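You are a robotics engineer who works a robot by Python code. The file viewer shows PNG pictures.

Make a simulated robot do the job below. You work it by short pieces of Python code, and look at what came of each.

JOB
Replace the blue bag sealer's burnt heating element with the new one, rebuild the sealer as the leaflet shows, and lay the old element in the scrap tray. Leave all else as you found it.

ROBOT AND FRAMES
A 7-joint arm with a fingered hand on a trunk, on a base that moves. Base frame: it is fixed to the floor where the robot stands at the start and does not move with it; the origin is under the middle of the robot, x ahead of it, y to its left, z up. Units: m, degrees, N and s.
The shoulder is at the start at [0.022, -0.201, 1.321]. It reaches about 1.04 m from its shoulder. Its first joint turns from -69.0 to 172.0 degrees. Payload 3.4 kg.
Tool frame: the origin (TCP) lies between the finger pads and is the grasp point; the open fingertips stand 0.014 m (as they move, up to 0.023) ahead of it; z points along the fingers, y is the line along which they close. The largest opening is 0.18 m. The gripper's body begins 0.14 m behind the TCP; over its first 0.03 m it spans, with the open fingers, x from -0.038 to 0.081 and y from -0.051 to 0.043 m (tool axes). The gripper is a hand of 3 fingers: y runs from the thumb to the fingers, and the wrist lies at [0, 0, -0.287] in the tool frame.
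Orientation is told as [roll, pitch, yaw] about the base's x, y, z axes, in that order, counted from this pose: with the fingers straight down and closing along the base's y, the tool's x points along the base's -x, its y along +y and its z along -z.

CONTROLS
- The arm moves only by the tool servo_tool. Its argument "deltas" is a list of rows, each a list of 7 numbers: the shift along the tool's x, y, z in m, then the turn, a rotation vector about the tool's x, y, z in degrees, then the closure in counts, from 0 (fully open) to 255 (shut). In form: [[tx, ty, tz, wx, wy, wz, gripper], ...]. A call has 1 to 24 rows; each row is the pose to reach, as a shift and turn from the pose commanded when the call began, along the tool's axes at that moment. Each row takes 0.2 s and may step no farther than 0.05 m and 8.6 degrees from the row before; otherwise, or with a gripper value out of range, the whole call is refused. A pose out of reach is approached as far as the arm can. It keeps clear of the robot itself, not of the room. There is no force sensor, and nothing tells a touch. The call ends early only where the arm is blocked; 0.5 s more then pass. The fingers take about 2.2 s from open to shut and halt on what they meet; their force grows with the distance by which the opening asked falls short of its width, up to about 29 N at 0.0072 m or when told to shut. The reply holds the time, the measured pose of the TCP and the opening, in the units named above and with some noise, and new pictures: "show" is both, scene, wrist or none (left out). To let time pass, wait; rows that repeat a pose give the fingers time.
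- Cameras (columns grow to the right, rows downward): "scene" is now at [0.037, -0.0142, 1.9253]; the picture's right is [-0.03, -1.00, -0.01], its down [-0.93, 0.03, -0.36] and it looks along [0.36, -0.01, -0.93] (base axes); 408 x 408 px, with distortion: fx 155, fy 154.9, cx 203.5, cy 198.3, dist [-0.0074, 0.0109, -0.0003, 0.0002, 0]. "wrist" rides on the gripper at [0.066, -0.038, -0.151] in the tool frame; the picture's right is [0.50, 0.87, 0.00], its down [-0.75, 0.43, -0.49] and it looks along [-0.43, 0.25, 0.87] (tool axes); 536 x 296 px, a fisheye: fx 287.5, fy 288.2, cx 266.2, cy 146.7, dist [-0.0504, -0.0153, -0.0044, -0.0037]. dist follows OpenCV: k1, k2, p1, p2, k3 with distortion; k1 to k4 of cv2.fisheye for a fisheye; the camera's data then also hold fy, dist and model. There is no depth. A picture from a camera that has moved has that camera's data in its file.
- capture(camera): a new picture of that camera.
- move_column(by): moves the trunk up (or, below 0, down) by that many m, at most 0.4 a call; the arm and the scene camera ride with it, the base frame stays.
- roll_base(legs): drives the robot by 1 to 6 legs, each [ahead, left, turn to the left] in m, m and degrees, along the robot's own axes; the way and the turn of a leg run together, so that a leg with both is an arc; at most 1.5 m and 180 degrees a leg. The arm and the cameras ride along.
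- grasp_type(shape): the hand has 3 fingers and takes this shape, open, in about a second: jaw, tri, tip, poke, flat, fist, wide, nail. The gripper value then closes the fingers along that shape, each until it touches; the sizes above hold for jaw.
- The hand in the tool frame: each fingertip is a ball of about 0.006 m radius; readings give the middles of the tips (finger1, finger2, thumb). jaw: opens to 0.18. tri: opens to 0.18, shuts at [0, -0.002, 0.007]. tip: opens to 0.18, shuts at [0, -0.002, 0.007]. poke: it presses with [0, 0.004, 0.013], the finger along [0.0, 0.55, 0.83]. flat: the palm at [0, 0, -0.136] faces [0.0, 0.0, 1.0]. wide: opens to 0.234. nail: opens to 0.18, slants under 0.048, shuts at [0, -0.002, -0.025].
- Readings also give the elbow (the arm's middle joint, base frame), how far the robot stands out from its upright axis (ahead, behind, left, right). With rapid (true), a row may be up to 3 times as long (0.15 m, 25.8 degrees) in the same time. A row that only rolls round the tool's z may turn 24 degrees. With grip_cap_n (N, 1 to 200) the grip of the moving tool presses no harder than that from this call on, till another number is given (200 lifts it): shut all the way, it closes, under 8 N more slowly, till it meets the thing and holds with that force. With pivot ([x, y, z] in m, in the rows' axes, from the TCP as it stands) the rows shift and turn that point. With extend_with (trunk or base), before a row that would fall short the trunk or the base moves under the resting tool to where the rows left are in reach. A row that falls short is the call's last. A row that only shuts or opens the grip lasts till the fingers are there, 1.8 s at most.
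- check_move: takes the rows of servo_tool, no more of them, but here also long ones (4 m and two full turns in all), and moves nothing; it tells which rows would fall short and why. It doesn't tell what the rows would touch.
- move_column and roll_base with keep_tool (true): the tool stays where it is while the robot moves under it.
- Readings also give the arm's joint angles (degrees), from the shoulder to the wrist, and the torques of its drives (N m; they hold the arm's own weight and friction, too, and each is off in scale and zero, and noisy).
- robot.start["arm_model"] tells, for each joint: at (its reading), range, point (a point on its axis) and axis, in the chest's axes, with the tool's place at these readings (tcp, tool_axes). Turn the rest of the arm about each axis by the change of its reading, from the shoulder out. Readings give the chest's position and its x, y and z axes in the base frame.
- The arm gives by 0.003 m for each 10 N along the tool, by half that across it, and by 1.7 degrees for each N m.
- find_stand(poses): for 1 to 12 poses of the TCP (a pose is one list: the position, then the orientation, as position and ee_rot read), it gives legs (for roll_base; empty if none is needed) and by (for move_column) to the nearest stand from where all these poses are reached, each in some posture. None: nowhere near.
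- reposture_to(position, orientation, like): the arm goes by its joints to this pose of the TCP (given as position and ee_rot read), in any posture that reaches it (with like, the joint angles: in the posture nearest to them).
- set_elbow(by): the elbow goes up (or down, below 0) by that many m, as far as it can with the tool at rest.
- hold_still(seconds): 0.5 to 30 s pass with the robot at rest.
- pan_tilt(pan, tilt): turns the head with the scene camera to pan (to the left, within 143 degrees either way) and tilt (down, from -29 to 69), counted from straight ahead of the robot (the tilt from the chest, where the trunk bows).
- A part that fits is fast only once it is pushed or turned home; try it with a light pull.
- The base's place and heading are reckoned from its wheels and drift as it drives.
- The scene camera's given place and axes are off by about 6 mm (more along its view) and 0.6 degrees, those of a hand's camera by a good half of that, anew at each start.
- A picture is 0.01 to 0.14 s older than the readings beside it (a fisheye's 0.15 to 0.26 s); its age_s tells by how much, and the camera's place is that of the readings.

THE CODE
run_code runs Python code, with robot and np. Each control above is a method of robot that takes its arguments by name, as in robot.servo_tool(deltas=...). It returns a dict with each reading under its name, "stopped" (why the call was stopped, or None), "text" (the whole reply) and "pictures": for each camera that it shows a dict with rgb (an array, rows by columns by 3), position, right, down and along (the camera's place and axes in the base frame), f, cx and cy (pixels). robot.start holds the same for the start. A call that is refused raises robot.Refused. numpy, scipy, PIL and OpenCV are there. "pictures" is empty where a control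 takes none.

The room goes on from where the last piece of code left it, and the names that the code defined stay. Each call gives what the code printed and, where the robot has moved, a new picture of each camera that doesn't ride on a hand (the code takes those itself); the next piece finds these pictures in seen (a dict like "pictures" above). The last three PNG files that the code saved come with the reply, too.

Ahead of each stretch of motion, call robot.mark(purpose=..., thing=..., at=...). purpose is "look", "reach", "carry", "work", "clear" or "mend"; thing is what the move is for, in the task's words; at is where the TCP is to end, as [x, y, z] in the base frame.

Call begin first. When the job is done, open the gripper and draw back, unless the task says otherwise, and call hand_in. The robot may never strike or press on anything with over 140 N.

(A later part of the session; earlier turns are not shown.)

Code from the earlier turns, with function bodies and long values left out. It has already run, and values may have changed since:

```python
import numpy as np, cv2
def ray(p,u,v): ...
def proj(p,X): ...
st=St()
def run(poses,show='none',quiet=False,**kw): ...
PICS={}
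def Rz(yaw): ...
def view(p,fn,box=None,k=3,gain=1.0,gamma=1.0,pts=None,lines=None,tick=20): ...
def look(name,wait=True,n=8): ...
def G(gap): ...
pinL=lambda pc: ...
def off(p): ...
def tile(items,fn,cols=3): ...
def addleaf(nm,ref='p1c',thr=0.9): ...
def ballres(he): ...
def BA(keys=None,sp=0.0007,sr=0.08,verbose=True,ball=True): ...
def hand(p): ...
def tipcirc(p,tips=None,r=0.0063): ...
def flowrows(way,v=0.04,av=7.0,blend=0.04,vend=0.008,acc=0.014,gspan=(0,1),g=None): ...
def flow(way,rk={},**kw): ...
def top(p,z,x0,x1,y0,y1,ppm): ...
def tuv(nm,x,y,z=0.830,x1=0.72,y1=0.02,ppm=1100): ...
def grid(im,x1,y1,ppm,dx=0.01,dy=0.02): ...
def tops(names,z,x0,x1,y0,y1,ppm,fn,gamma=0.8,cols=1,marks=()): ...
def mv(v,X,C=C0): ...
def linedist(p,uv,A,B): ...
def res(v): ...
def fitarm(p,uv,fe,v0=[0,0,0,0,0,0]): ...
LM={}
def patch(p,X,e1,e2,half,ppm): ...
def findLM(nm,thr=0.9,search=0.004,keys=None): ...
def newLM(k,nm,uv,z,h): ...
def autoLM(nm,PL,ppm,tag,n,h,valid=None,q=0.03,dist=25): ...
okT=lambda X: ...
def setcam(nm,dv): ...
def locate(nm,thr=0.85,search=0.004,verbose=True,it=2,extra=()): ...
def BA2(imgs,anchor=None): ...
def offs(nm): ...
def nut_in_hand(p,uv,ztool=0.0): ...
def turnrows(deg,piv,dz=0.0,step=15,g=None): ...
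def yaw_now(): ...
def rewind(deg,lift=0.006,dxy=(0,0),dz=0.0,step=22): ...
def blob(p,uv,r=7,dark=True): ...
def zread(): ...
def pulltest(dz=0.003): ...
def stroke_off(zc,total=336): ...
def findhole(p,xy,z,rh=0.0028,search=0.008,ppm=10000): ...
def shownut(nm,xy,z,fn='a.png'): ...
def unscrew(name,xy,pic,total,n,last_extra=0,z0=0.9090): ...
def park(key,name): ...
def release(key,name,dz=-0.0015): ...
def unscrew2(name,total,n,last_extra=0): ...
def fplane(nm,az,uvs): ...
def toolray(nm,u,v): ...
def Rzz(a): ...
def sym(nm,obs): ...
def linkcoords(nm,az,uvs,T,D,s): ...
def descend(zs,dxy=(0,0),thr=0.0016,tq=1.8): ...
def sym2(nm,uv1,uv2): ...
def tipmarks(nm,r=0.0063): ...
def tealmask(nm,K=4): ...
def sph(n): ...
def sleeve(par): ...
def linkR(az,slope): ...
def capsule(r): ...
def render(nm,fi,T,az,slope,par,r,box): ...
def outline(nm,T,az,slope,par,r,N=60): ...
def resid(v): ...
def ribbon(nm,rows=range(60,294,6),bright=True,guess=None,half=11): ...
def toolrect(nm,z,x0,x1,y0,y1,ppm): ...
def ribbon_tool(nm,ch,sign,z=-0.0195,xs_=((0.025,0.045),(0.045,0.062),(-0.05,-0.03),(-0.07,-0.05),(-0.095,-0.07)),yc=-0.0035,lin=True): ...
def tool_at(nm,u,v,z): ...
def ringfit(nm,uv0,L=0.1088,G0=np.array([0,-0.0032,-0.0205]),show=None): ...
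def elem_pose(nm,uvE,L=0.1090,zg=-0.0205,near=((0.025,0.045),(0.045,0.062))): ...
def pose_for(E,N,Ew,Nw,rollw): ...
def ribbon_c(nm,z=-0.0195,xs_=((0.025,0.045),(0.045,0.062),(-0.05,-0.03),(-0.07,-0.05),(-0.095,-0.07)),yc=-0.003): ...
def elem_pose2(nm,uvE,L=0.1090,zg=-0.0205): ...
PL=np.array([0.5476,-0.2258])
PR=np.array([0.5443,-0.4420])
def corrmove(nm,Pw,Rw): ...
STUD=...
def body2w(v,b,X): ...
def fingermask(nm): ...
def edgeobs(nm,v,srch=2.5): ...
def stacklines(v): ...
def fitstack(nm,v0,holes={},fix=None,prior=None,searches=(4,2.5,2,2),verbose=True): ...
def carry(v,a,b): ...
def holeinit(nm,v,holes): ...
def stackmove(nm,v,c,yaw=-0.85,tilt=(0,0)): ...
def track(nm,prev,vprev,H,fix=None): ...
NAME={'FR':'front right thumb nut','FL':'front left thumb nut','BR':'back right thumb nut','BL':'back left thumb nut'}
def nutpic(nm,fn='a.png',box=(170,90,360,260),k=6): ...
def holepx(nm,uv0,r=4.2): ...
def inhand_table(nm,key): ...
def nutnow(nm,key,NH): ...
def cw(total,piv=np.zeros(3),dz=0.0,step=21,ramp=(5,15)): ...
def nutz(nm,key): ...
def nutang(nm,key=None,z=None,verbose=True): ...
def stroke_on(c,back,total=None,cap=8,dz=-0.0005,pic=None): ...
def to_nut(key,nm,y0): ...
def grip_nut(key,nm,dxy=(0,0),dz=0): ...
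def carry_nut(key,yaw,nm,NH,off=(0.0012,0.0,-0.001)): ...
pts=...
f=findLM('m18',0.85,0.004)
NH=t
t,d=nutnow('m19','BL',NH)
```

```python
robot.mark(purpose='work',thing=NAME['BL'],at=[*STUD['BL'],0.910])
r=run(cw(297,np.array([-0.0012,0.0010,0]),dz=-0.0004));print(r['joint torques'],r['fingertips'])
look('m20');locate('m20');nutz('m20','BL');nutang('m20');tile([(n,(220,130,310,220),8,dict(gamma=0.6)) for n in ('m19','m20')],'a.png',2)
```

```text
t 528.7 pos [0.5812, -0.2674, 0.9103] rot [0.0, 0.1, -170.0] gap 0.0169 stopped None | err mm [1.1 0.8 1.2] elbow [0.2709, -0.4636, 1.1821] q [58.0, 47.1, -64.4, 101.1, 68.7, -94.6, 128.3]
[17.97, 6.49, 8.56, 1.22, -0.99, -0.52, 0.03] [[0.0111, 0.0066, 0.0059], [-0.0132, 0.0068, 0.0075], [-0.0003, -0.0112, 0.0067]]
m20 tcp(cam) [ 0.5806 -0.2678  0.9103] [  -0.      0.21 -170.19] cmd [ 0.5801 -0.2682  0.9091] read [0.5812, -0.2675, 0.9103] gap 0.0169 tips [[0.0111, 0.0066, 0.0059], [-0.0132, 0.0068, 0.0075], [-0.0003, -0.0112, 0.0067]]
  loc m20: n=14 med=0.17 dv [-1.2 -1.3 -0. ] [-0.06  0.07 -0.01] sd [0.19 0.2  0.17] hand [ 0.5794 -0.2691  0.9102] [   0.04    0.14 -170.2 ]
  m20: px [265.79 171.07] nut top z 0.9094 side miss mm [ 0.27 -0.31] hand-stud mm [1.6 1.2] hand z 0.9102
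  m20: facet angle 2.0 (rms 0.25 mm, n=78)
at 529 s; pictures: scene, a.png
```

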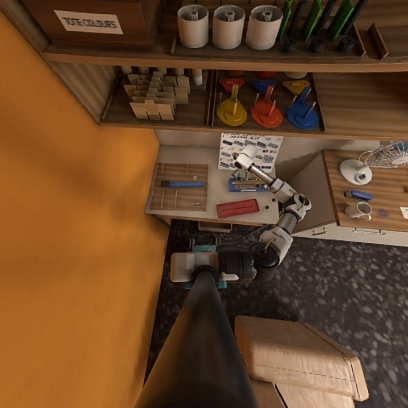

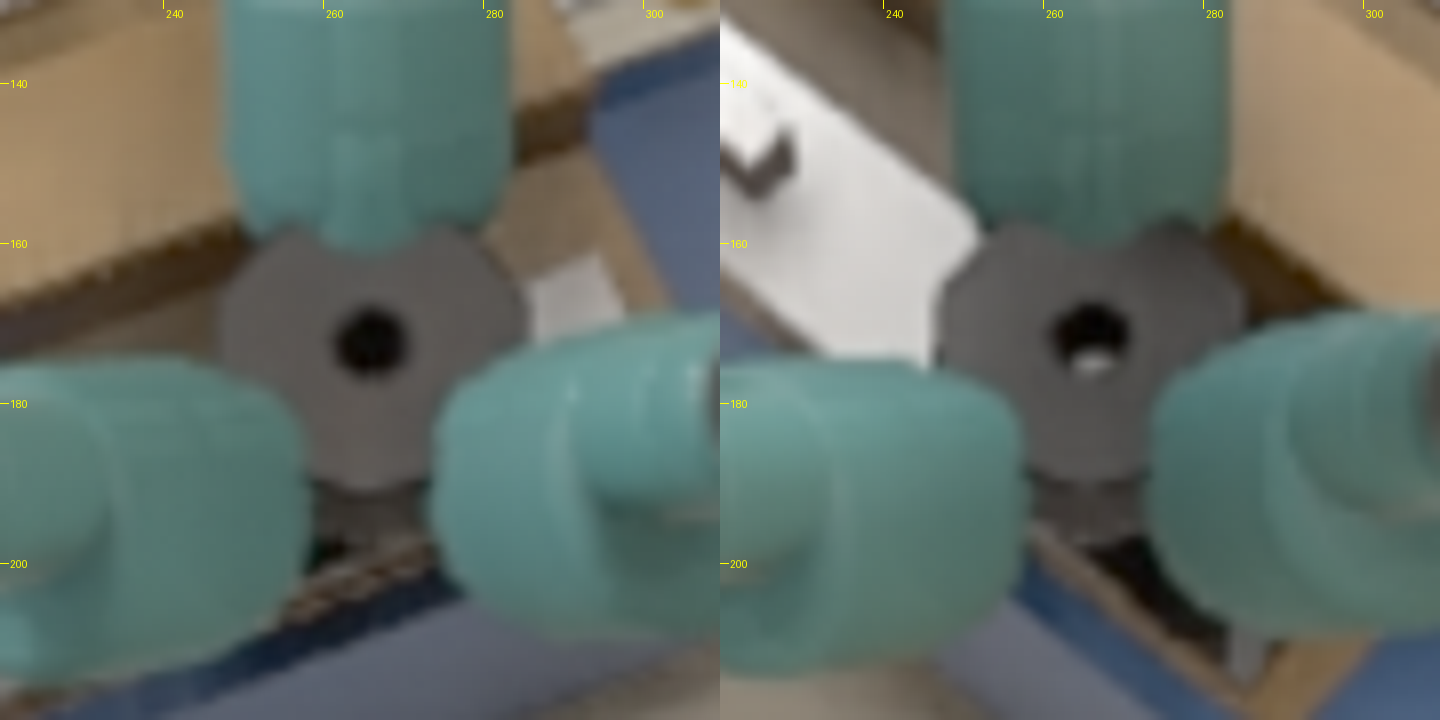

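```python
cBL=np.array([0.5789,-0.2692,0.9092])
for i in range(3):
    r=stroke_on(cBL+[0,0,-0.0002*i],280,pic=f'm21{i}')
    if r['stopped'] or r['joint torques'][6]>0.11: break
look('m22');locate('m22');nutz('m22','BL');nutang('m22');print(st.last['joint torques']);tile([(n,(220,130,310,220),4.4,dict(gamma=0.6)) for n in ('m210','m211','m212','m22') if n in PICS],'a.png',4)
```

```text
grip [[0.0154, 0.0077, 0.007], [-0.0133, 0.0071, 0.0069], [-0.0001, -0.0159, 0.0066]] [20.03, 3.39, 9.61, 0.2, -0.82, -0.37, -0.01]
m210 tcp(cam) [ 0.5787 -0.2694  0.9083] [ -0.28  -0.08 109.99] cmd [ 0.5789 -0.2692  0.9092] read [0.5798, -0.2677, 0.9084] gap 0.0198 tips [[0.0154, 0.0077, 0.007], [-0.0133, 0.0071, 0.0069], [-0.0001, -0.0159, 0.0066]]
  m210: facet angle 34.5 (rms 0.19 mm, n=118)
t 539.1 pos [0.5804, -0.2693, 0.909] rot [-0.2, -0.1, -170.4] gap 0.0177 stopped None | err mm [ 1.5 -0.1  0.3] elbow [0.2652, -0.4632, 1.1775] q [56.8, 47.0, -62.9, 101.2, 68.3, -95.3, 128.1]
  end  [[0.0122, 0.0058, 0.0056], [-0.0117, 0.0059, 0.0069], [0.0001, -0.014, 0.0074]] [20.44, 7.86, 10.22, 1.72, -1.28, -0.76, 0.03]
  grip [[0.0135, 0.0081, 0.0078], [-0.0141, 0.008, 0.0067], [0.0002, -0.0156, 0.0069]] [20.06, 3.15, 9.86, 0.34, -0.8, -0.22, 0.0]
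m211 tcp(cam) [ 0.5784 -0.2704  0.9084] [ -0.09  -0.09 109.75] cmd [ 0.5789 -0.2692  0.909 ] read [0.5794, -0.2684, 0.9095] gap 0.0219 tips [[0.0135, 0.0081, 0.0078], [-0.0141, 0.008, 0.0067], [0.0002, -0.0156, 0.0069]]
  m211: facet angle 17.5 (rms 0.22 mm, n=121)
t 548.7 pos [0.5789, -0.2681, 0.9091] rot [-0.1, 0.0, -170.1] gap 0.0187 stopped None | err mm [0.  1.1 0.6] elbow [0.2641, -0.466, 1.1823] q [56.9, 47.1, -63.2, 101.5, 68.2, -95.1, 128.2]
  end  [[0.0122, 0.0074, 0.0078], [-0.0126, 0.007, 0.0075], [0.0004, -0.0141, 0.006]] [20.06, 6.54, 9.61, 2.29, -0.74, -0.8, 0.05]
  grip [[0.0129, 0.0082, 0.0084], [-0.0132, 0.0069, 0.0077], [-0.0004, -0.0176, 0.0072]] [19.7, 3.9, 9.48, 0.62, -0.77, -0.47, 0.01]
m212 tcp(cam) [ 0.5779 -0.2707  0.9092] [  0.03  -0.02 109.89] cmd [ 0.5789 -0.2692  0.9088] read [0.5777, -0.2697, 0.9079] gap 0.0177 tips [[0.0129, 0.0082, 0.0084], [-0.0132, 0.0069, 0.0077], [-0.0004, -0.0176, 0.0072]]
  m212: facet angle 0.5 (rms 0.18 mm, n=105)
t 558.9 pos [0.5793, -0.2685, 0.9087] rot [-0.1, 0.2, -170.2] gap 0.0164 stopped None | err mm [0.4 0.7 0.4] elbow [0.2635, -0.46, 1.1732] q [55.7, 46.7, -61.6, 101.4, 67.4, -95.8, 127.8]
  end  [[0.0107, 0.0063, 0.0065], [-0.0111, 0.0076, 0.0077], [0.0, -0.013, 0.0059]] [19.77, 7.56, 9.9, 2.75, -0.68, -0.97, 0.06]
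m22 tcp(cam) [ 0.5781 -0.2711  0.9093] [  -0.12    0.14 -170.21] cmd [ 0.5789 -0.2692  0.9083] read [0.5791, -0.2686, 0.9087] gap 0.0164 tips [[0.0107, 0.0063, 0.0065], [-0.0111, 0.0076, 0.0077], [0.0, -0.013, 0.0059]]
  loc m22: n=10 med=0.15 dv [ 0.1  1.  -1.5] [ 0.02  0.04 -0.02] sd [0.23 0.25 0.2 ] hand [ 0.5782 -0.2701  0.9077] [  -0.15    0.1  -170.23]
  m22: px [265.77 172.53] nut top z 0.9081 side miss mm [ 0.25 -0.28] hand-stud mm [0.4 0.2] hand z 0.9077
  m22: facet angle 21.5 (rms 0.26 mm, n=92)
[19.69, 7.29, 9.29, 2.68, -0.51, -1.14, 0.04]
at 559 s; pictures: scene, a.png
```

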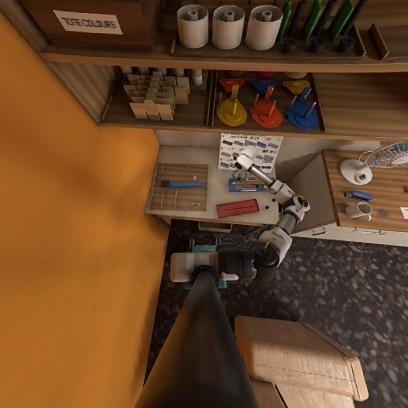

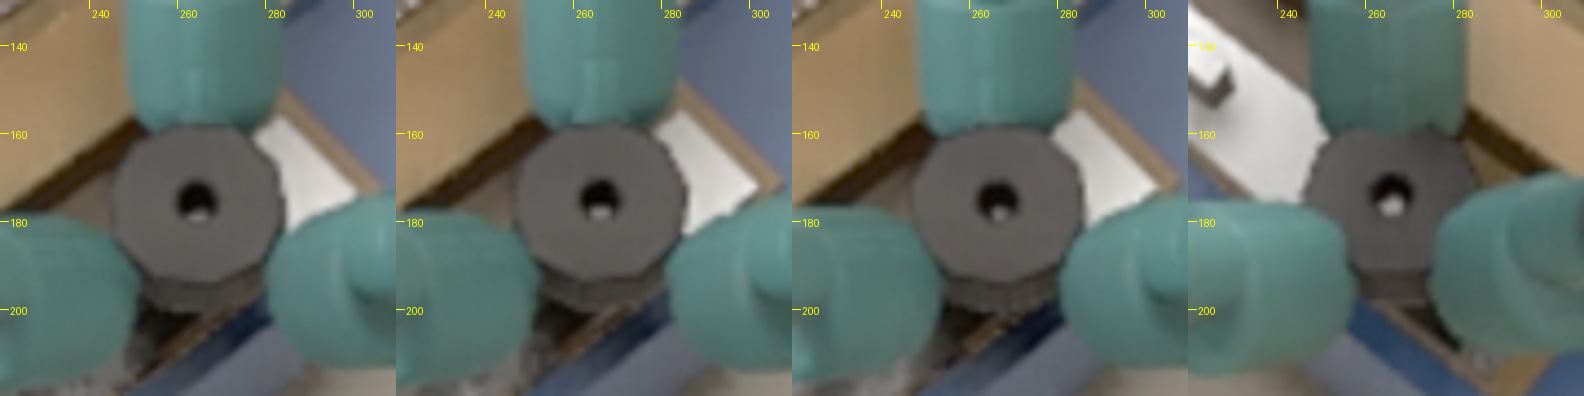

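```python
def snug(first,maxtot,thr=0.2,chunk=24):
    tot=first
    while tot+chunk<=maxtot:
        tq=st.last['joint torques'][6]
        if tq>=thr or st.last['stopped']: break
        r=run(cw(chunk,ramp=(8,),step=8),quiet=True);tot+=chunk;print('  ',tot,r['joint torques'],r['finger_gap'])
    return tot
r=stroke_on(cBL+[0,0,0.0],245,84,cap=12,dz=-0.0002,pic='m23a')
tot=snug(84,200)
look('m23');locate('m23');nutz('m23','BL');nutang('m23');print(tot,st.last['joint torques']);tile([(n,(220,130,310,220),8,dict(gamma=0.6)) for n in ('m23a','m23')],'a.png',2)
```

```text
grip [[0.0137, 0.0082, 0.0072], [-0.0138, 0.0082, 0.0061], [0.0005, -0.0158, 0.0071]] [20.24, 4.6, 9.99, 0.5, -0.84, -0.4, -0.03]
m23a tcp(cam) [ 0.5788 -0.2713  0.909 ] [-0.05  0.11 75.04] cmd [ 0.5789 -0.2692  0.9092] read [0.5792, -0.2678, 0.9115] gap 0.0215 tips [[0.0137, 0.0082, 0.0072], [-0.0138, 0.0082, 0.0061], [0.0005, -0.0158, 0.0071]]
  m23a: facet angle 17.0 (rms 0.21 mm, n=107)
t 567.5 pos [0.579, -0.269, 0.9088] rot [0.1, 0.1, -9.0] gap 0.0201 stopped None | err mm [ 0.1  0.2 -0.2] elbow [0.2753, -0.4757, 1.2202] q [66.2, 49.7, -76.0, 101.7, 73.6, -88.4, -30.7]
  end  [[0.015, 0.0049, 0.007], [-0.0113, 0.01, 0.0063], [0.0002, -0.0146, 0.0072]] [19.1, 2.45, 9.44, 1.48, -0.2, 0.38, 0.11]
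   108 [19.34, 4.45, 9.83, 1.18, -0.67, 0.22, 0.18] 0.0208
   132 [21.44, 5.44, 10.04, 1.12, -0.99, 0.01, 0.31] 0.0204
m23 tcp(cam) [ 0.5762 -0.2711  0.9094] [ -0.27   0.12 -56.49] cmd [ 0.5789 -0.2692  0.909 ] read [0.5789, -0.2684, 0.91] gap 0.0204 tips [[0.0128, 0.0062, 0.0061], [-0.0127, 0.0093, 0.0074], [0.0002, -0.0146, 0.0072]]
  loc m23: n=11 med=0.45 dv [1.2 0.8 0.5] [0.05 0.01 0.05] sd [0.27 0.26 0.26] hand [ 0.5774 -0.2703  0.9099] [ -0.25   0.17 -56.44]
  m23: px [266.15 173.68] nut top z 0.9088 side miss mm [-0.02 -0.05] hand-stud mm [-0.4  0. ] hand z 0.9099
  m23: facet angle 31.0 (rms 0.22 mm, n=99)
132 [20.73, 5.37, 10.68, 1.11, -1.12, 0.04, 0.22]
at 570 s; pictures: scene, a.png
```

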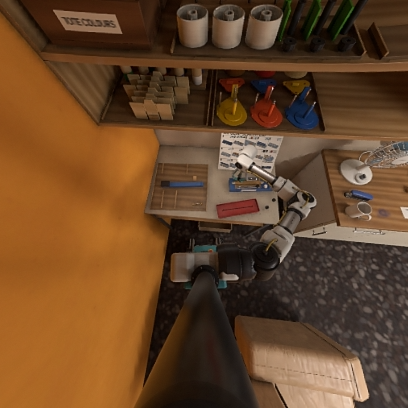

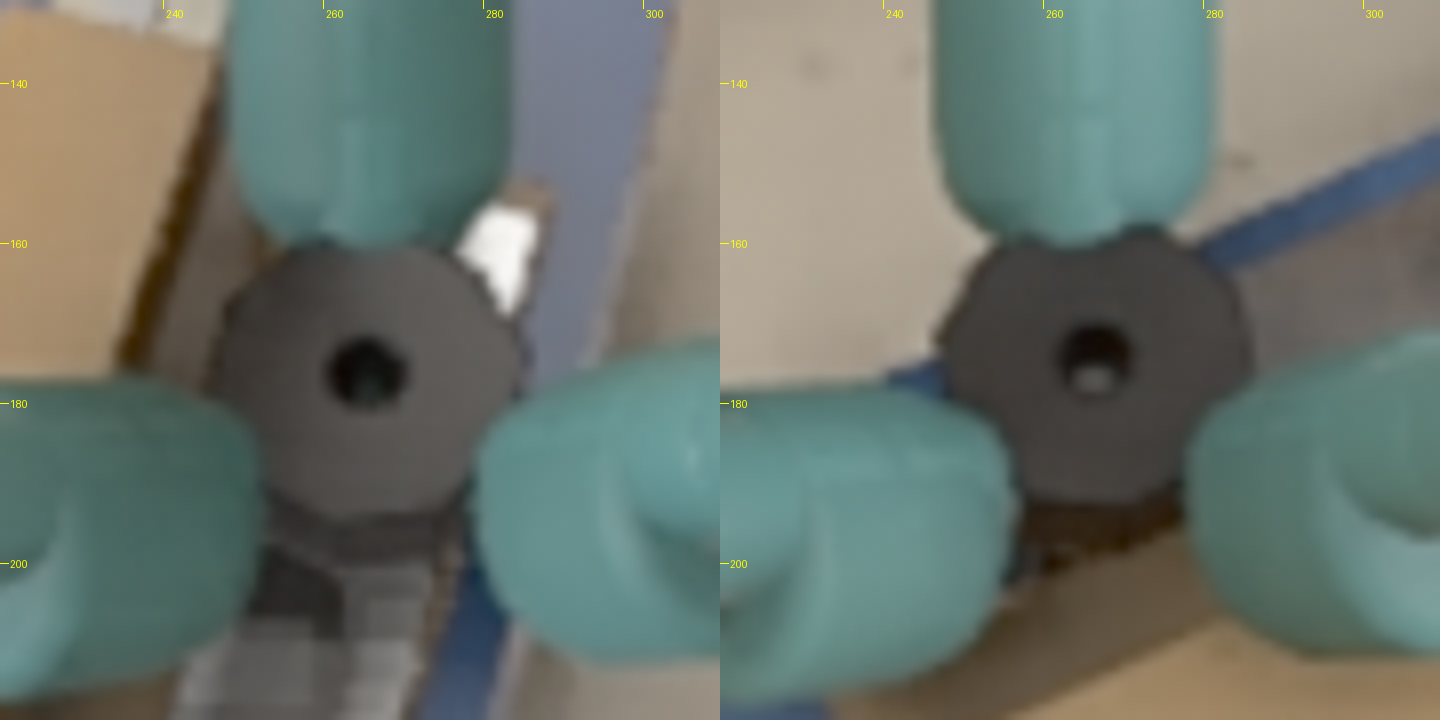

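```python
def nutfit(nm,xy,z0=0.9068,fixxy=False,verbose=True):
    """fit the ten-sided top face (x,y at height z0, angle) to the outline where no finger hides it"""
    p=PICS[nm];a=p['rgb'].astype(np.float32);c=np.array(xy[:2],float);best=None
    for it in range(3):
        th=np.radians(np.arange(0,360,2.));rs=np.arange(0.0095,0.0142,0.0001)
        X=np.r_[c,z0]+np.stack([np.cos(th),np.sin(th),0*th],1)[:,None]*rs[None,:,None]
        q=proj(p,X.reshape(-1,3)).reshape(len(th),len(rs),2).astype(np.float32);S=cv2.remap(a,q[...,0],q[...,1],cv2.INTER_CUBIC)
        ok=~(((S[...,1]-S[...,0])>14)&((S[...,1]-S[...,2])>-12)).any(1)
        g=np.abs(np.diff(S,axis=1)).sum(2);r=np.array([((rs[1:]-0.00005)*(gi**4)).sum()/(gi**4).sum() for gi in g]);best=None
        for ph in np.arange(0,36,1.):
            m=np.cos(np.radians(18))/np.cos(np.radians((np.degrees(th)-ph)%36-18));A=np.c_[m,np.cos(th),np.sin(th)][ok];w=np.ones(ok.sum())
            for _ in range(4):
                s=np.linalg.lstsq(A*w[:,None],r[ok]*w,rcond=None)[0];e=r[ok]-A@s;w=1/np.sqrt(1+(e/0.0002)**2)
            cst=np.minimum(e**2,0.0004**2).mean()
            if best is None or cst<best[0]: best=(cst,ph,s)
        c=c+best[2][1:]
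    uv=proj(p,np.r_[c,z0])[0];dd=ray(p,*uv);o=p['position'];X=o+dd*((np.array(xy[:2])-o[:2])@dd[:2]/(dd[:2]@dd[:2]))
    if verbose: print(f'  {nm}: centre',np.round(c,4),'R',round(best[2][0]*1e3,2),'angle',best[1],'rms',round(np.sqrt(best[0])*1e3,2),'n',ok.sum(),'px',np.round(uv,2),'-> top z on axis',round(X[2],4))
    return c,uv,best[1]
rise=pulltest(0.003);print(st.last['joint torques'])
robot.mark(purpose='clear',thing=NAME['BL'],at=[*STUD['BL'],0.95])
run([(st.p+[0,0,0.0005],st.R,G(0.031))],quiet=True)
look('m24',wait=False);locate('m24');nutz('m24','BL');nutang('m24')
for n in ('m20','m210','m211','m212','m22','m23a','m23','m24'): 
    if n in('m210','m211','m212','m23a'): locate(n,verbose=False)
    nutfit(n,STUD['BL'])
for n in ('m7','m9','m10','m11','m12','m13','m15'): nutfit(n,STUD['FR'])
tile([(n,(220,130,310,220),8,dict(gamma=0.6)) for n in ('m23','m24')],'a.png',2)
```

```text
pull: rise 0.4 of 3.0 mm, torque +2.7
[23.44, 6.66, 12.06, 0.99, -1.56, -0.52, 0.26]
m24 tcp(cam) [ 0.577  -0.271   0.9154] [ -0.19  -0.   -56.95] cmd [ 0.5789 -0.2692  0.9125] read [0.5778, -0.2685, 0.9142] gap 0.0312 tips [[0.0183, 0.0106, 0.007], [-0.0189, 0.0112, 0.0077], [0.0, -0.0217, 0.0067]]
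  loc m24: n=11 med=0.76 dv [ 0.6  0.4 -1.6] [0.06 0.07 0.03] sd [0.29 0.25 0.29] hand [ 0.5776 -0.2706  0.9138] [ -0.21   0.09 -56.91]
  m24: px [265.48 177.15] nut top z 0.9083 side miss mm [0.1  0.21] hand-stud mm [-0.2 -0.3] hand z 0.9138
  m24: facet angle 18.5 (rms 0.32 mm, n=176)
  m20: centre [ 0.5774 -0.2714] R 12.59 angle 3.0 rms 0.22 n 74 px [265.5  171.38] -> top z on axis 0.909
  m210: centre [ 0.5769 -0.2697] R 12.57 angle 3.0 rms 0.19 n 116 px [264.68 174.9 ] -> top z on axis 0.9092
  m211: centre [ 0.577  -0.2699] R 12.53 angle 19.0 rms 0.21 n 117 px [266.29 174.46] -> top z on axis 0.9087
  m212: centre [ 0.577  -0.2701] R 12.5 angle 2.0 rms 0.17 n 101 px [266.7  174.78] -> top z on axis 0.9085
  m22: centre [ 0.5775 -0.2708] R 12.62 angle 23.0 rms 0.24 n 77 px [266.1 172.5] -> top z on axis 0.9081
  m23a: centre [ 0.5775 -0.2701] R 12.64 angle 22.0 rms 0.2 n 102 px [265.34 175.52] -> top z on axis 0.9075
  m23: centre [ 0.5785 -0.2708] R 12.69 angle 21.0 rms 0.21 n 96 px [266.36 173.77] -> top z on axis 0.9087
  m24: centre [ 0.5782 -0.2705] R 12.66 angle 21.0 rms 0.23 n 180 px [265.91 177.41] -> top z on axis 0.9079
  m7: centre [ 0.5127 -0.3996] R 12.72 angle 31.0 rms 0.18 n 103 px [267.03 171.75] -> top z on axis 0.9094
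  m9: centre [ 0.5134 -0.3992] R 12.59 angle 5.0 rms 0.16 n 107 px [266.5 173.7] -> top z on axis 0.9078
  m10: centre [ 0.5136 -0.3993] R 12.55 angle 32.0 rms 0.19 n 105 px [266.48 173.72] -> top z on axis 0.9075
  m11: centre [ 0.5139 -0.3994] R 12.56 angle 33.0 rms 0.17 n 100 px [267.2  176.46] -> top z on axis 0.907
  m12: centre [ 0.5135 -0.3994] R 12.47 angle 14.0 rms 0.18 n 94 px [267.97 177.53] -> top z on axis 0.9068
  m13: centre [ 0.514  -0.3995] R 12.78 angle 25.0 rms 0.23 n 96 px [266.89 177.06] -> top z on axis 0.9071
  m15: centre [ 0.5136 -0.3993] R 12.71 angle 26.0 rms 0.23 n 142 px [266.34 178.06] -> top z on axis 0.9071
at 573 s; pictures: scene, a.png
```

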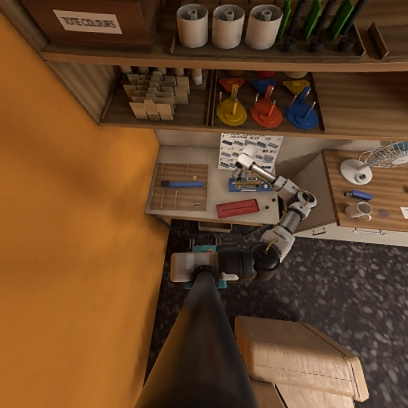

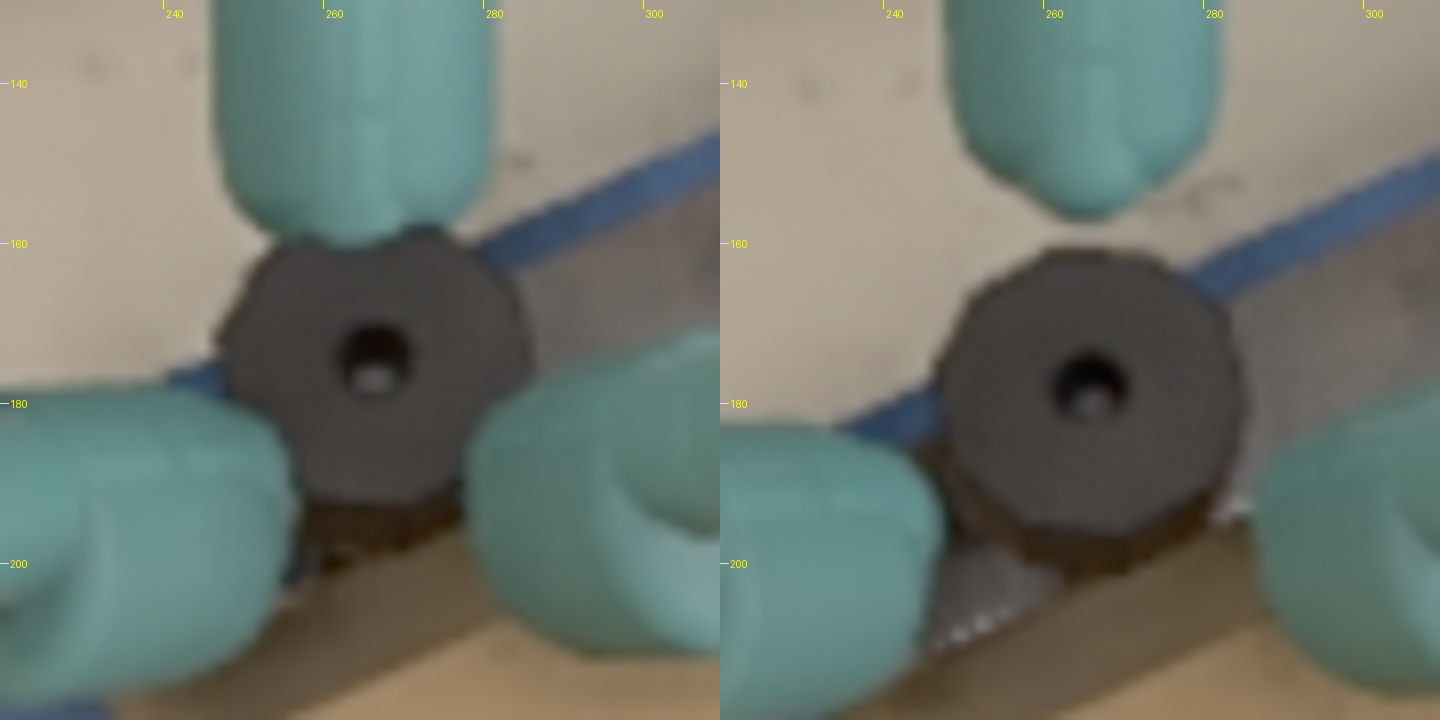

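```python
h,P=to_nut('FL','m25',-57)
```

```text
t 576.1 pos [0.3737, -0.4633, 0.8512] rot [0.1, 0.0, 29.8] gap 0.033 stopped None | err mm [1.2 0.6 1.5] elbow [0.061, -0.5825, 1.297] q [47.8, 87.7, -77.8, 122.9, 70.7, -65.8, -80.6]
m25 tcp(cam) [ 0.3725 -0.4638  0.8499] [ 0.03 -0.12 29.88] cmd [ 0.3725 -0.4639  0.8497] read [0.3738, -0.4631, 0.8512] gap 0.033 tips [[0.02, 0.0119, 0.0066], [-0.0207, 0.0123, 0.0079], [0.0002, -0.0232, 0.0066]]
  loc m25: n=3 med=0.19 dv [ 0.3 -1.8  0. ] [-0.    0.02 -0.03] sd [0.92 0.44 0.65] hand [ 0.3728 -0.4656  0.8499] [ 0.04 -0.1  29.85]
hole [ 0.3706 -0.4649] 4.5 off from hand mm [-2.1  0.7] hand z 0.849882316251344
at 577 s; pictures: scene, a.png
```

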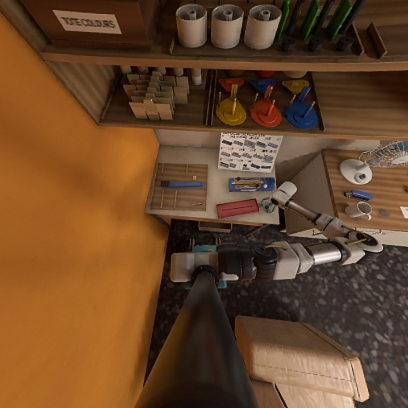

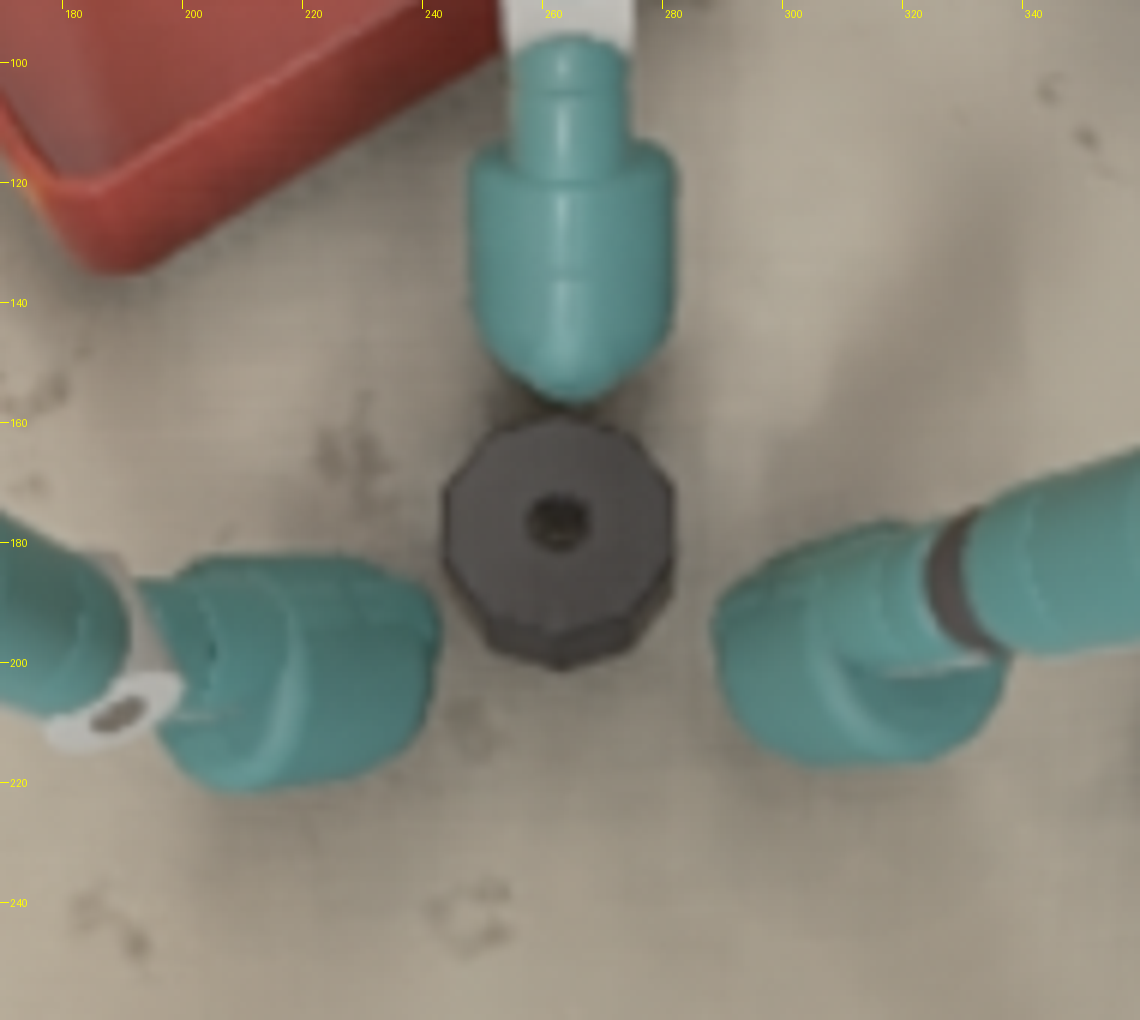

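```python
NH=grip_nut('FL','m26',dxy=(-0.0018,0.0004),dz=-0.0007)
t,d=carry_nut('FL',127,'m27',NH,off=(0.0014,0.0008,-0.001))
pts=[np.r_[STUD['BR'],z] for z in (0.890,0.9025)]+[np.r_[STUD[k_],0.907] for k_ in('FR','BL')]+[np.r_[PL[:2],0.897],np.r_[PR[:2],0.897]]
view('m27','a.png',k=3,gamma=0.8,pts=pts);tile([(n,(220,130,310,220),8,dict(gamma=0.6)) for n in ('m26','m27')],'b.png',2)
for k_ in('FR','BL'):
    try: nutfit('m27',STUD[k_],0.9072)
    except Exception as e: print(e)
```

```text
m26 tcp(cam) [ 0.3698 -0.4649  0.8488] [ 0.02 -0.04 29.81] cmd [ 0.3707 -0.4635  0.849 ] read [0.37, -0.4634, 0.8482] gap 0.023 tips [[0.0147, 0.0078, 0.0061], [-0.014, 0.0086, 0.0074], [0.0006, -0.0161, 0.0063]]
  loc m26: n=4 med=0.67 dv [-1.6 -0.5  1.5] [-0.01 -0.04  0.09] sd [0.52 0.4  0.46] hand [ 0.3683 -0.4654  0.8502] [-0.01 -0.07 29.9 ]
  nut in hand mm [ 0.9  -0.06  3.91] px [265.75 177.33]
  used [ 1.1229 -0.1993  3.3078]
t 581.8 pos [0.5181, -0.2672, 0.9237] rot [-0.1, 0.1, 126.9] gap 0.023 stopped None | err mm [1.6 0.8 0.6] elbow [0.2419, -0.506, 1.2294] q [64.5, 56.8, -75.4, 115.5, 73.8, -89.5, -159.9]
m27 tcp(cam) [ 0.5158 -0.2685  0.9232] [ -0.06   0.15 126.86] cmd [ 0.5165 -0.268   0.9231] read [0.5177, -0.2672, 0.9232] gap 0.023 tips [[0.0147, 0.0078, 0.0061], [-0.0125, 0.0081, 0.0068], [0.0006, -0.0161, 0.0063]]
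  loc m27: n=15 med=0.27 dv [-0.  -0.8 -0.1] [ 0.02 -0.22 -0.01] sd [0.21 0.36 0.3 ] hand [ 0.5157 -0.2693  0.9231] [ -0.25   0.27 126.85]
  px [264.23 176.79] in hand [1.26 0.79 3.31] top [ 0.5159 -0.2708  0.9198] bottom - stud mm [ 0.07 -1.19] bottom z 0.904
  m27: centre [ 0.5133 -0.4002] R 12.62 angle 29.0 rms 0.21 n 180 px [ 95.5  243.42] -> top z on axis 0.9087
  m27: centre [ 0.5774 -0.2715] R 12.85 angle 19.0 rms 0.23 n 180 px [304.28 270.49] -> top z on axis 0.8995
at 582 s; pictures: scene, a.png, b.png
```

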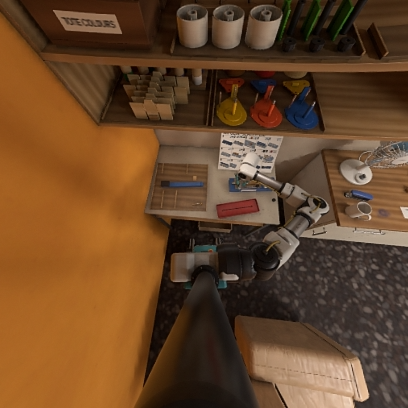

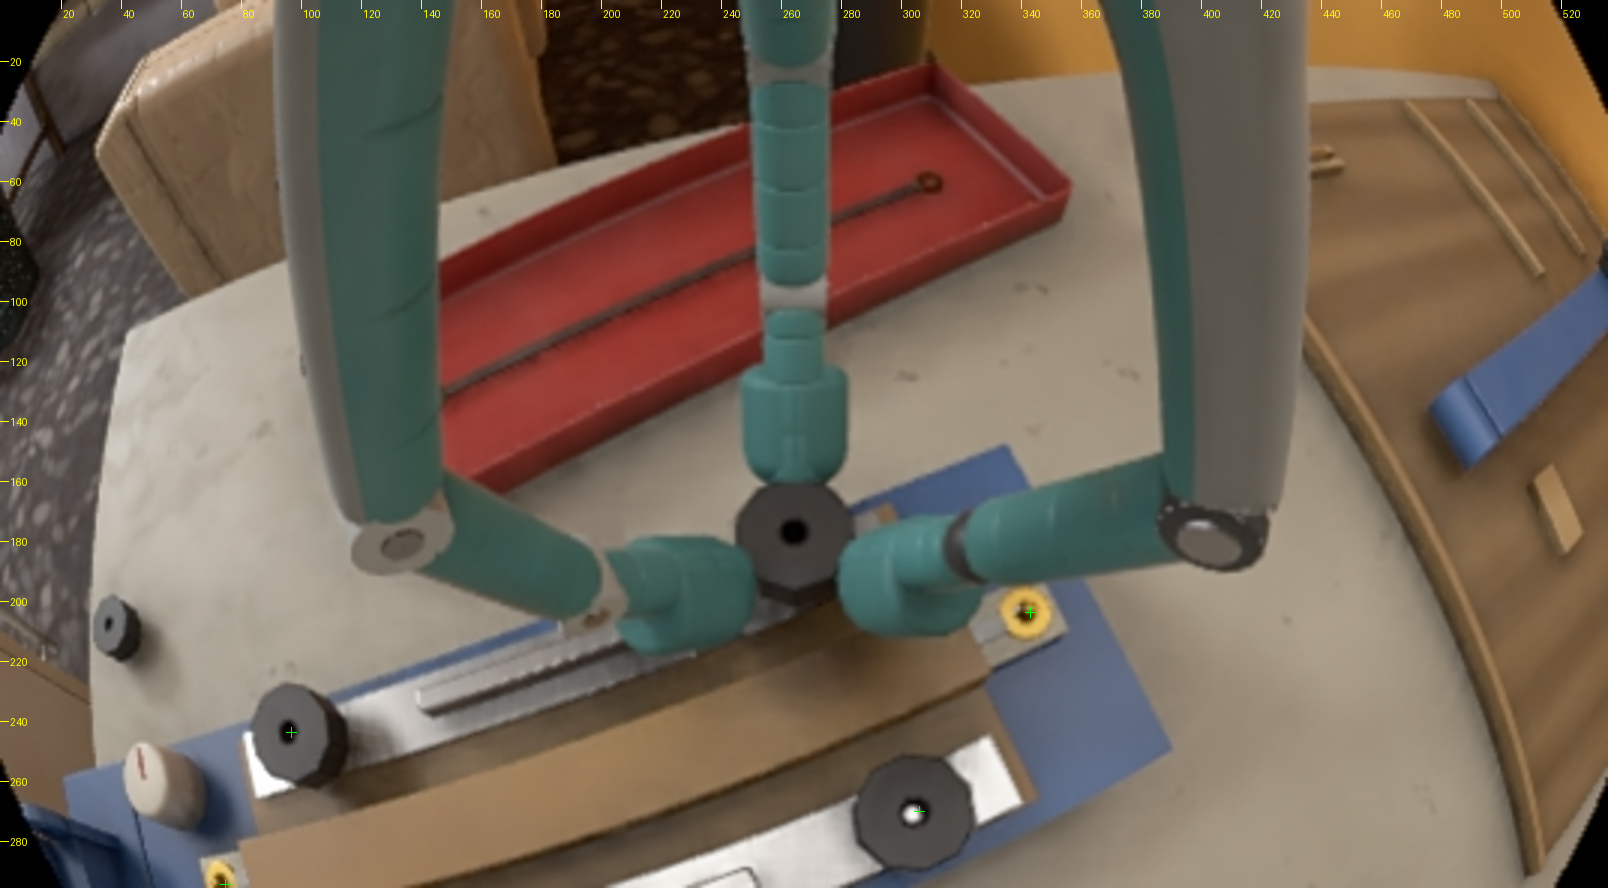

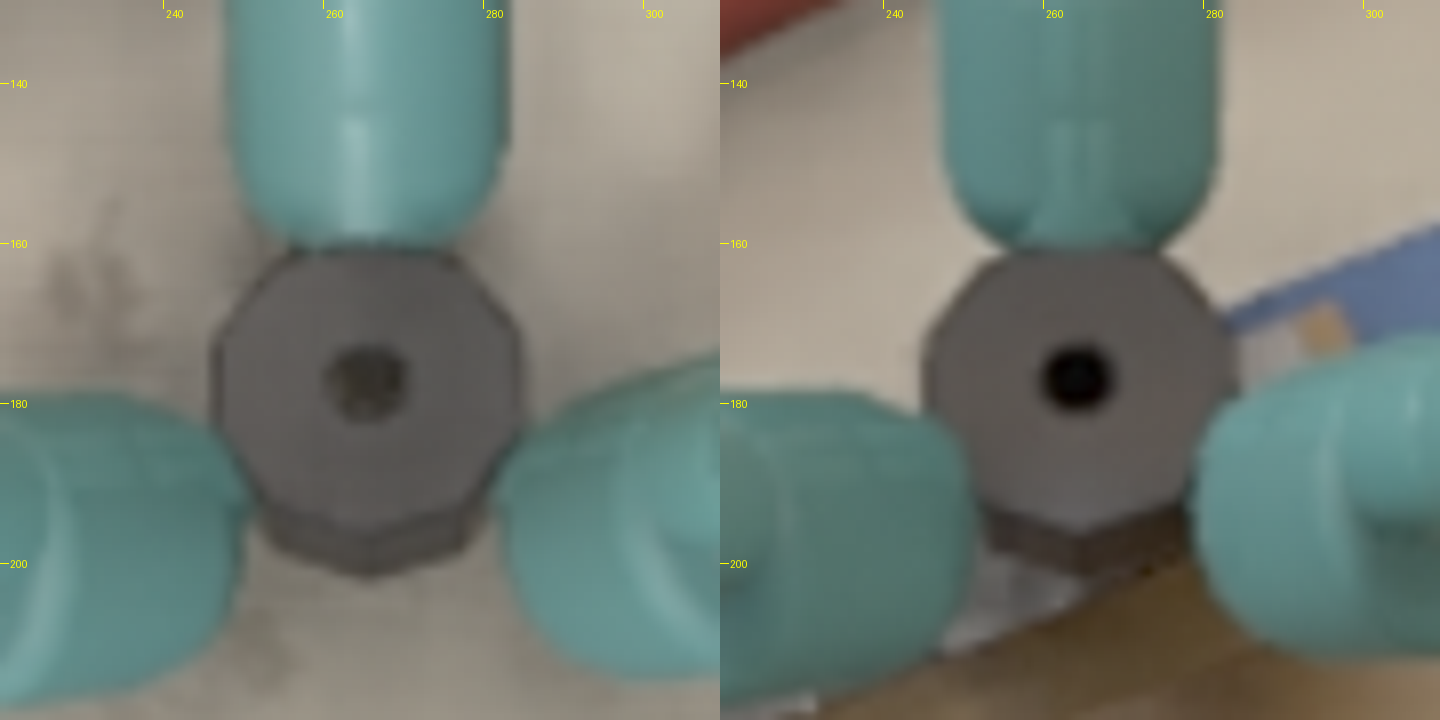

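```python
NH=t
r=descend([0.9210,0.9185,0.9160,0.9135,0.9115,0.9100,0.9088],dxy=(-0.0003,0.0001),tq=1.0,thr=0.0008)
look('m28');locate('m28');t,d=nutnow('m28','FL',NH);print(st.last['joint torques']);nutang('m28');nutfit('m28',STUD['BL'],0.9072);tile([(n,(220,130,310,220),8,dict(gamma=0.6)) for n in ('m27','m28')],'a.png',2)
```

```text
cmd z 0.9210 read 0.9225 err 1.5 tq [17.24, 4.37, 9.77, 0.94] tips z [0.0061, 0.0068, 0.0063]
  cmd z 0.9185 read 0.9201 err 1.6 tq [17.52, 5.37, 9.54, 1.4] tips z [0.0061, 0.0068, 0.0063]
  cmd z 0.9160 read 0.9160 err 0.0 tq [17.38, 5.15, 9.42, 0.98] tips z [0.0066, 0.0064, 0.0072]
  cmd z 0.9135 read 0.9150 err 1.5 tq [17.09, 4.94, 9.95, 1.1] tips z [0.0066, 0.0054, 0.0072]
  cmd z 0.9115 read 0.9131 err 1.6 tq [17.96, 5.51, 9.73, 0.7] tips z [0.0055, 0.0054, 0.0066]
  cmd z 0.9100 read 0.9131 err 3.1 tq [17.35, 6.61, 9.76, 0.59] tips z [0.0055, 0.0059, 0.0066]
m28 tcp(cam) [ 0.5149 -0.2693  0.9107] [ -0.19   0.02 126.89] cmd [ 0.5162 -0.2679  0.91  ] read [0.516, -0.2686, 0.9131] gap 0.0208 tips [[0.0122, 0.0052, 0.0055], [-0.0112, 0.0061, 0.0059], [-0.0002, -0.0141, 0.0066]]
  loc m28: n=13 med=0.32 dv [-0.1 -0.4  0.3] [-0.04  0.   -0.01] sd [0.26 0.4  0.4 ] hand [ 0.5148 -0.2697  0.911 ] [ -0.17   0.05 126.88]
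  px [265.81 176.65] in hand [ 0.7  -0.01  3.31] top [ 0.5152 -0.2702  0.9077] bottom - stud mm [-0.62 -0.61] bottom z 0.8919
[17.87, 7.11, 9.61, 0.3, -1.26, -0.44, 0.0]
  m28: facet angle 6.5 (rms 0.14 mm, n=75)
  m28: centre [ 0.5777 -0.2717] R 12.8 angle 18.0 rms 0.22 n 180 px [307.95 270.53] -> top z on axis 0.8982
at 587 s; pictures: scene, a.png
```

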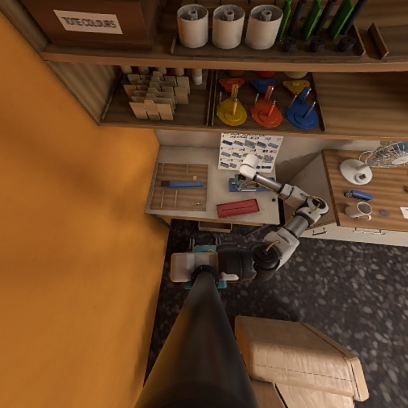

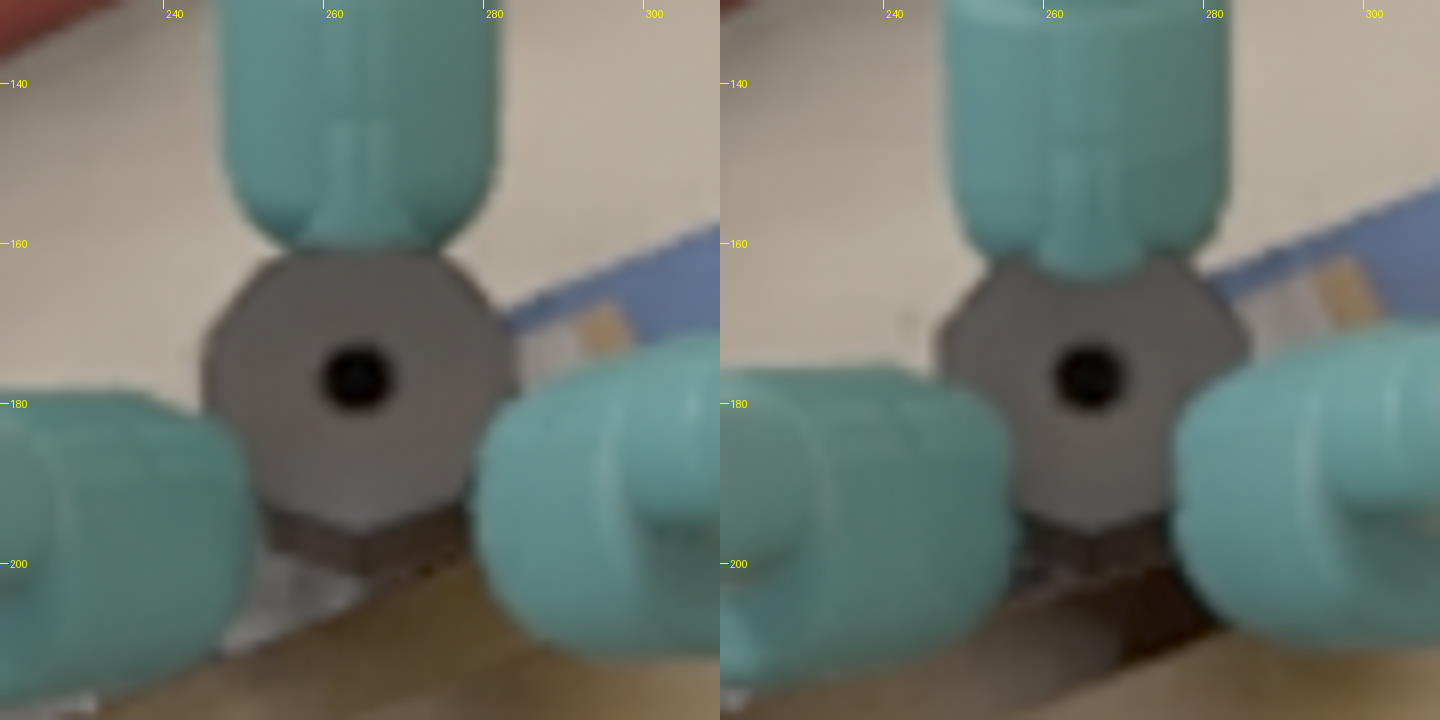

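```python
robot.mark(purpose='work',thing=NAME['FL'],at=[*STUD['FL'],0.910])
nutfit('m28',STUD['FL'],0.9085)
rows=cw(331,np.array([0.0006,0.0001,0]),dz=-0.0003)
rows=[(p_+[0,0,-0.0008],R_,g_) for p_,R_,g_ in rows]
r=run(rows);print(r['joint torques'],r['fingertips'])
look('m29');locate('m29');nutz('m29','FL');nutang('m29');nutfit('m29',STUD['FL']);tile([(n,(220,130,310,220),8,dict(gamma=0.6)) for n in ('m28','m29')],'a.png',2)
```

```text
m28: centre [ 0.5154 -0.2701] R 12.72 angle 12.0 rms 0.16 n 73 px [266.11 176.32] -> top z on axis 0.9091
t 590.8 pos [0.5154, -0.2678, 0.9104] rot [0.1, -0.1, 155.7] gap 0.0208 stopped None | err mm [-0.5  0.3  1.5] elbow [0.2155, -0.4719, 1.1275] q [41.0, 47.8, -46.6, 114.0, 62.1, -104.1, 164.5]
[15.16, 6.54, 7.38, 2.62, -0.62, 0.02, 0.06] [[0.0122, 0.0052, 0.0055], [-0.0112, 0.0061, 0.0059], [-0.0002, -0.0141, 0.0066]]
m29 tcp(cam) [ 0.515  -0.2696  0.9097] [ -0.07   0.01 155.81] cmd [ 0.5159 -0.2681  0.9089] read [0.5154, -0.2678, 0.9104] gap 0.0208 tips [[0.0122, 0.0052, 0.0055], [-0.0112, 0.0061, 0.0059], [-0.0002, -0.0141, 0.0066]]
  loc m29: n=12 med=0.37 dv [-0.9  0.2 -0. ] [-0.1  -0.   -0.05] sd [0.22 0.25 0.29] hand [ 0.5142 -0.2693  0.9097] [  0.02   0.05 155.76]
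  m29: px [265.58 176.86] nut top z 0.9086 side miss mm [-0.    0.01] hand-stud mm [-1.7  0.3] hand z 0.9097
  m29: facet angle 10.5 (rms 0.27 mm, n=89)
  m29: centre [ 0.5148 -0.2697] R 12.7 angle 6.0 rms 0.19 n 85 px [265.66 176.38] -> top z on axis 0.9093
at 591 s; pictures: scene, a.png
```

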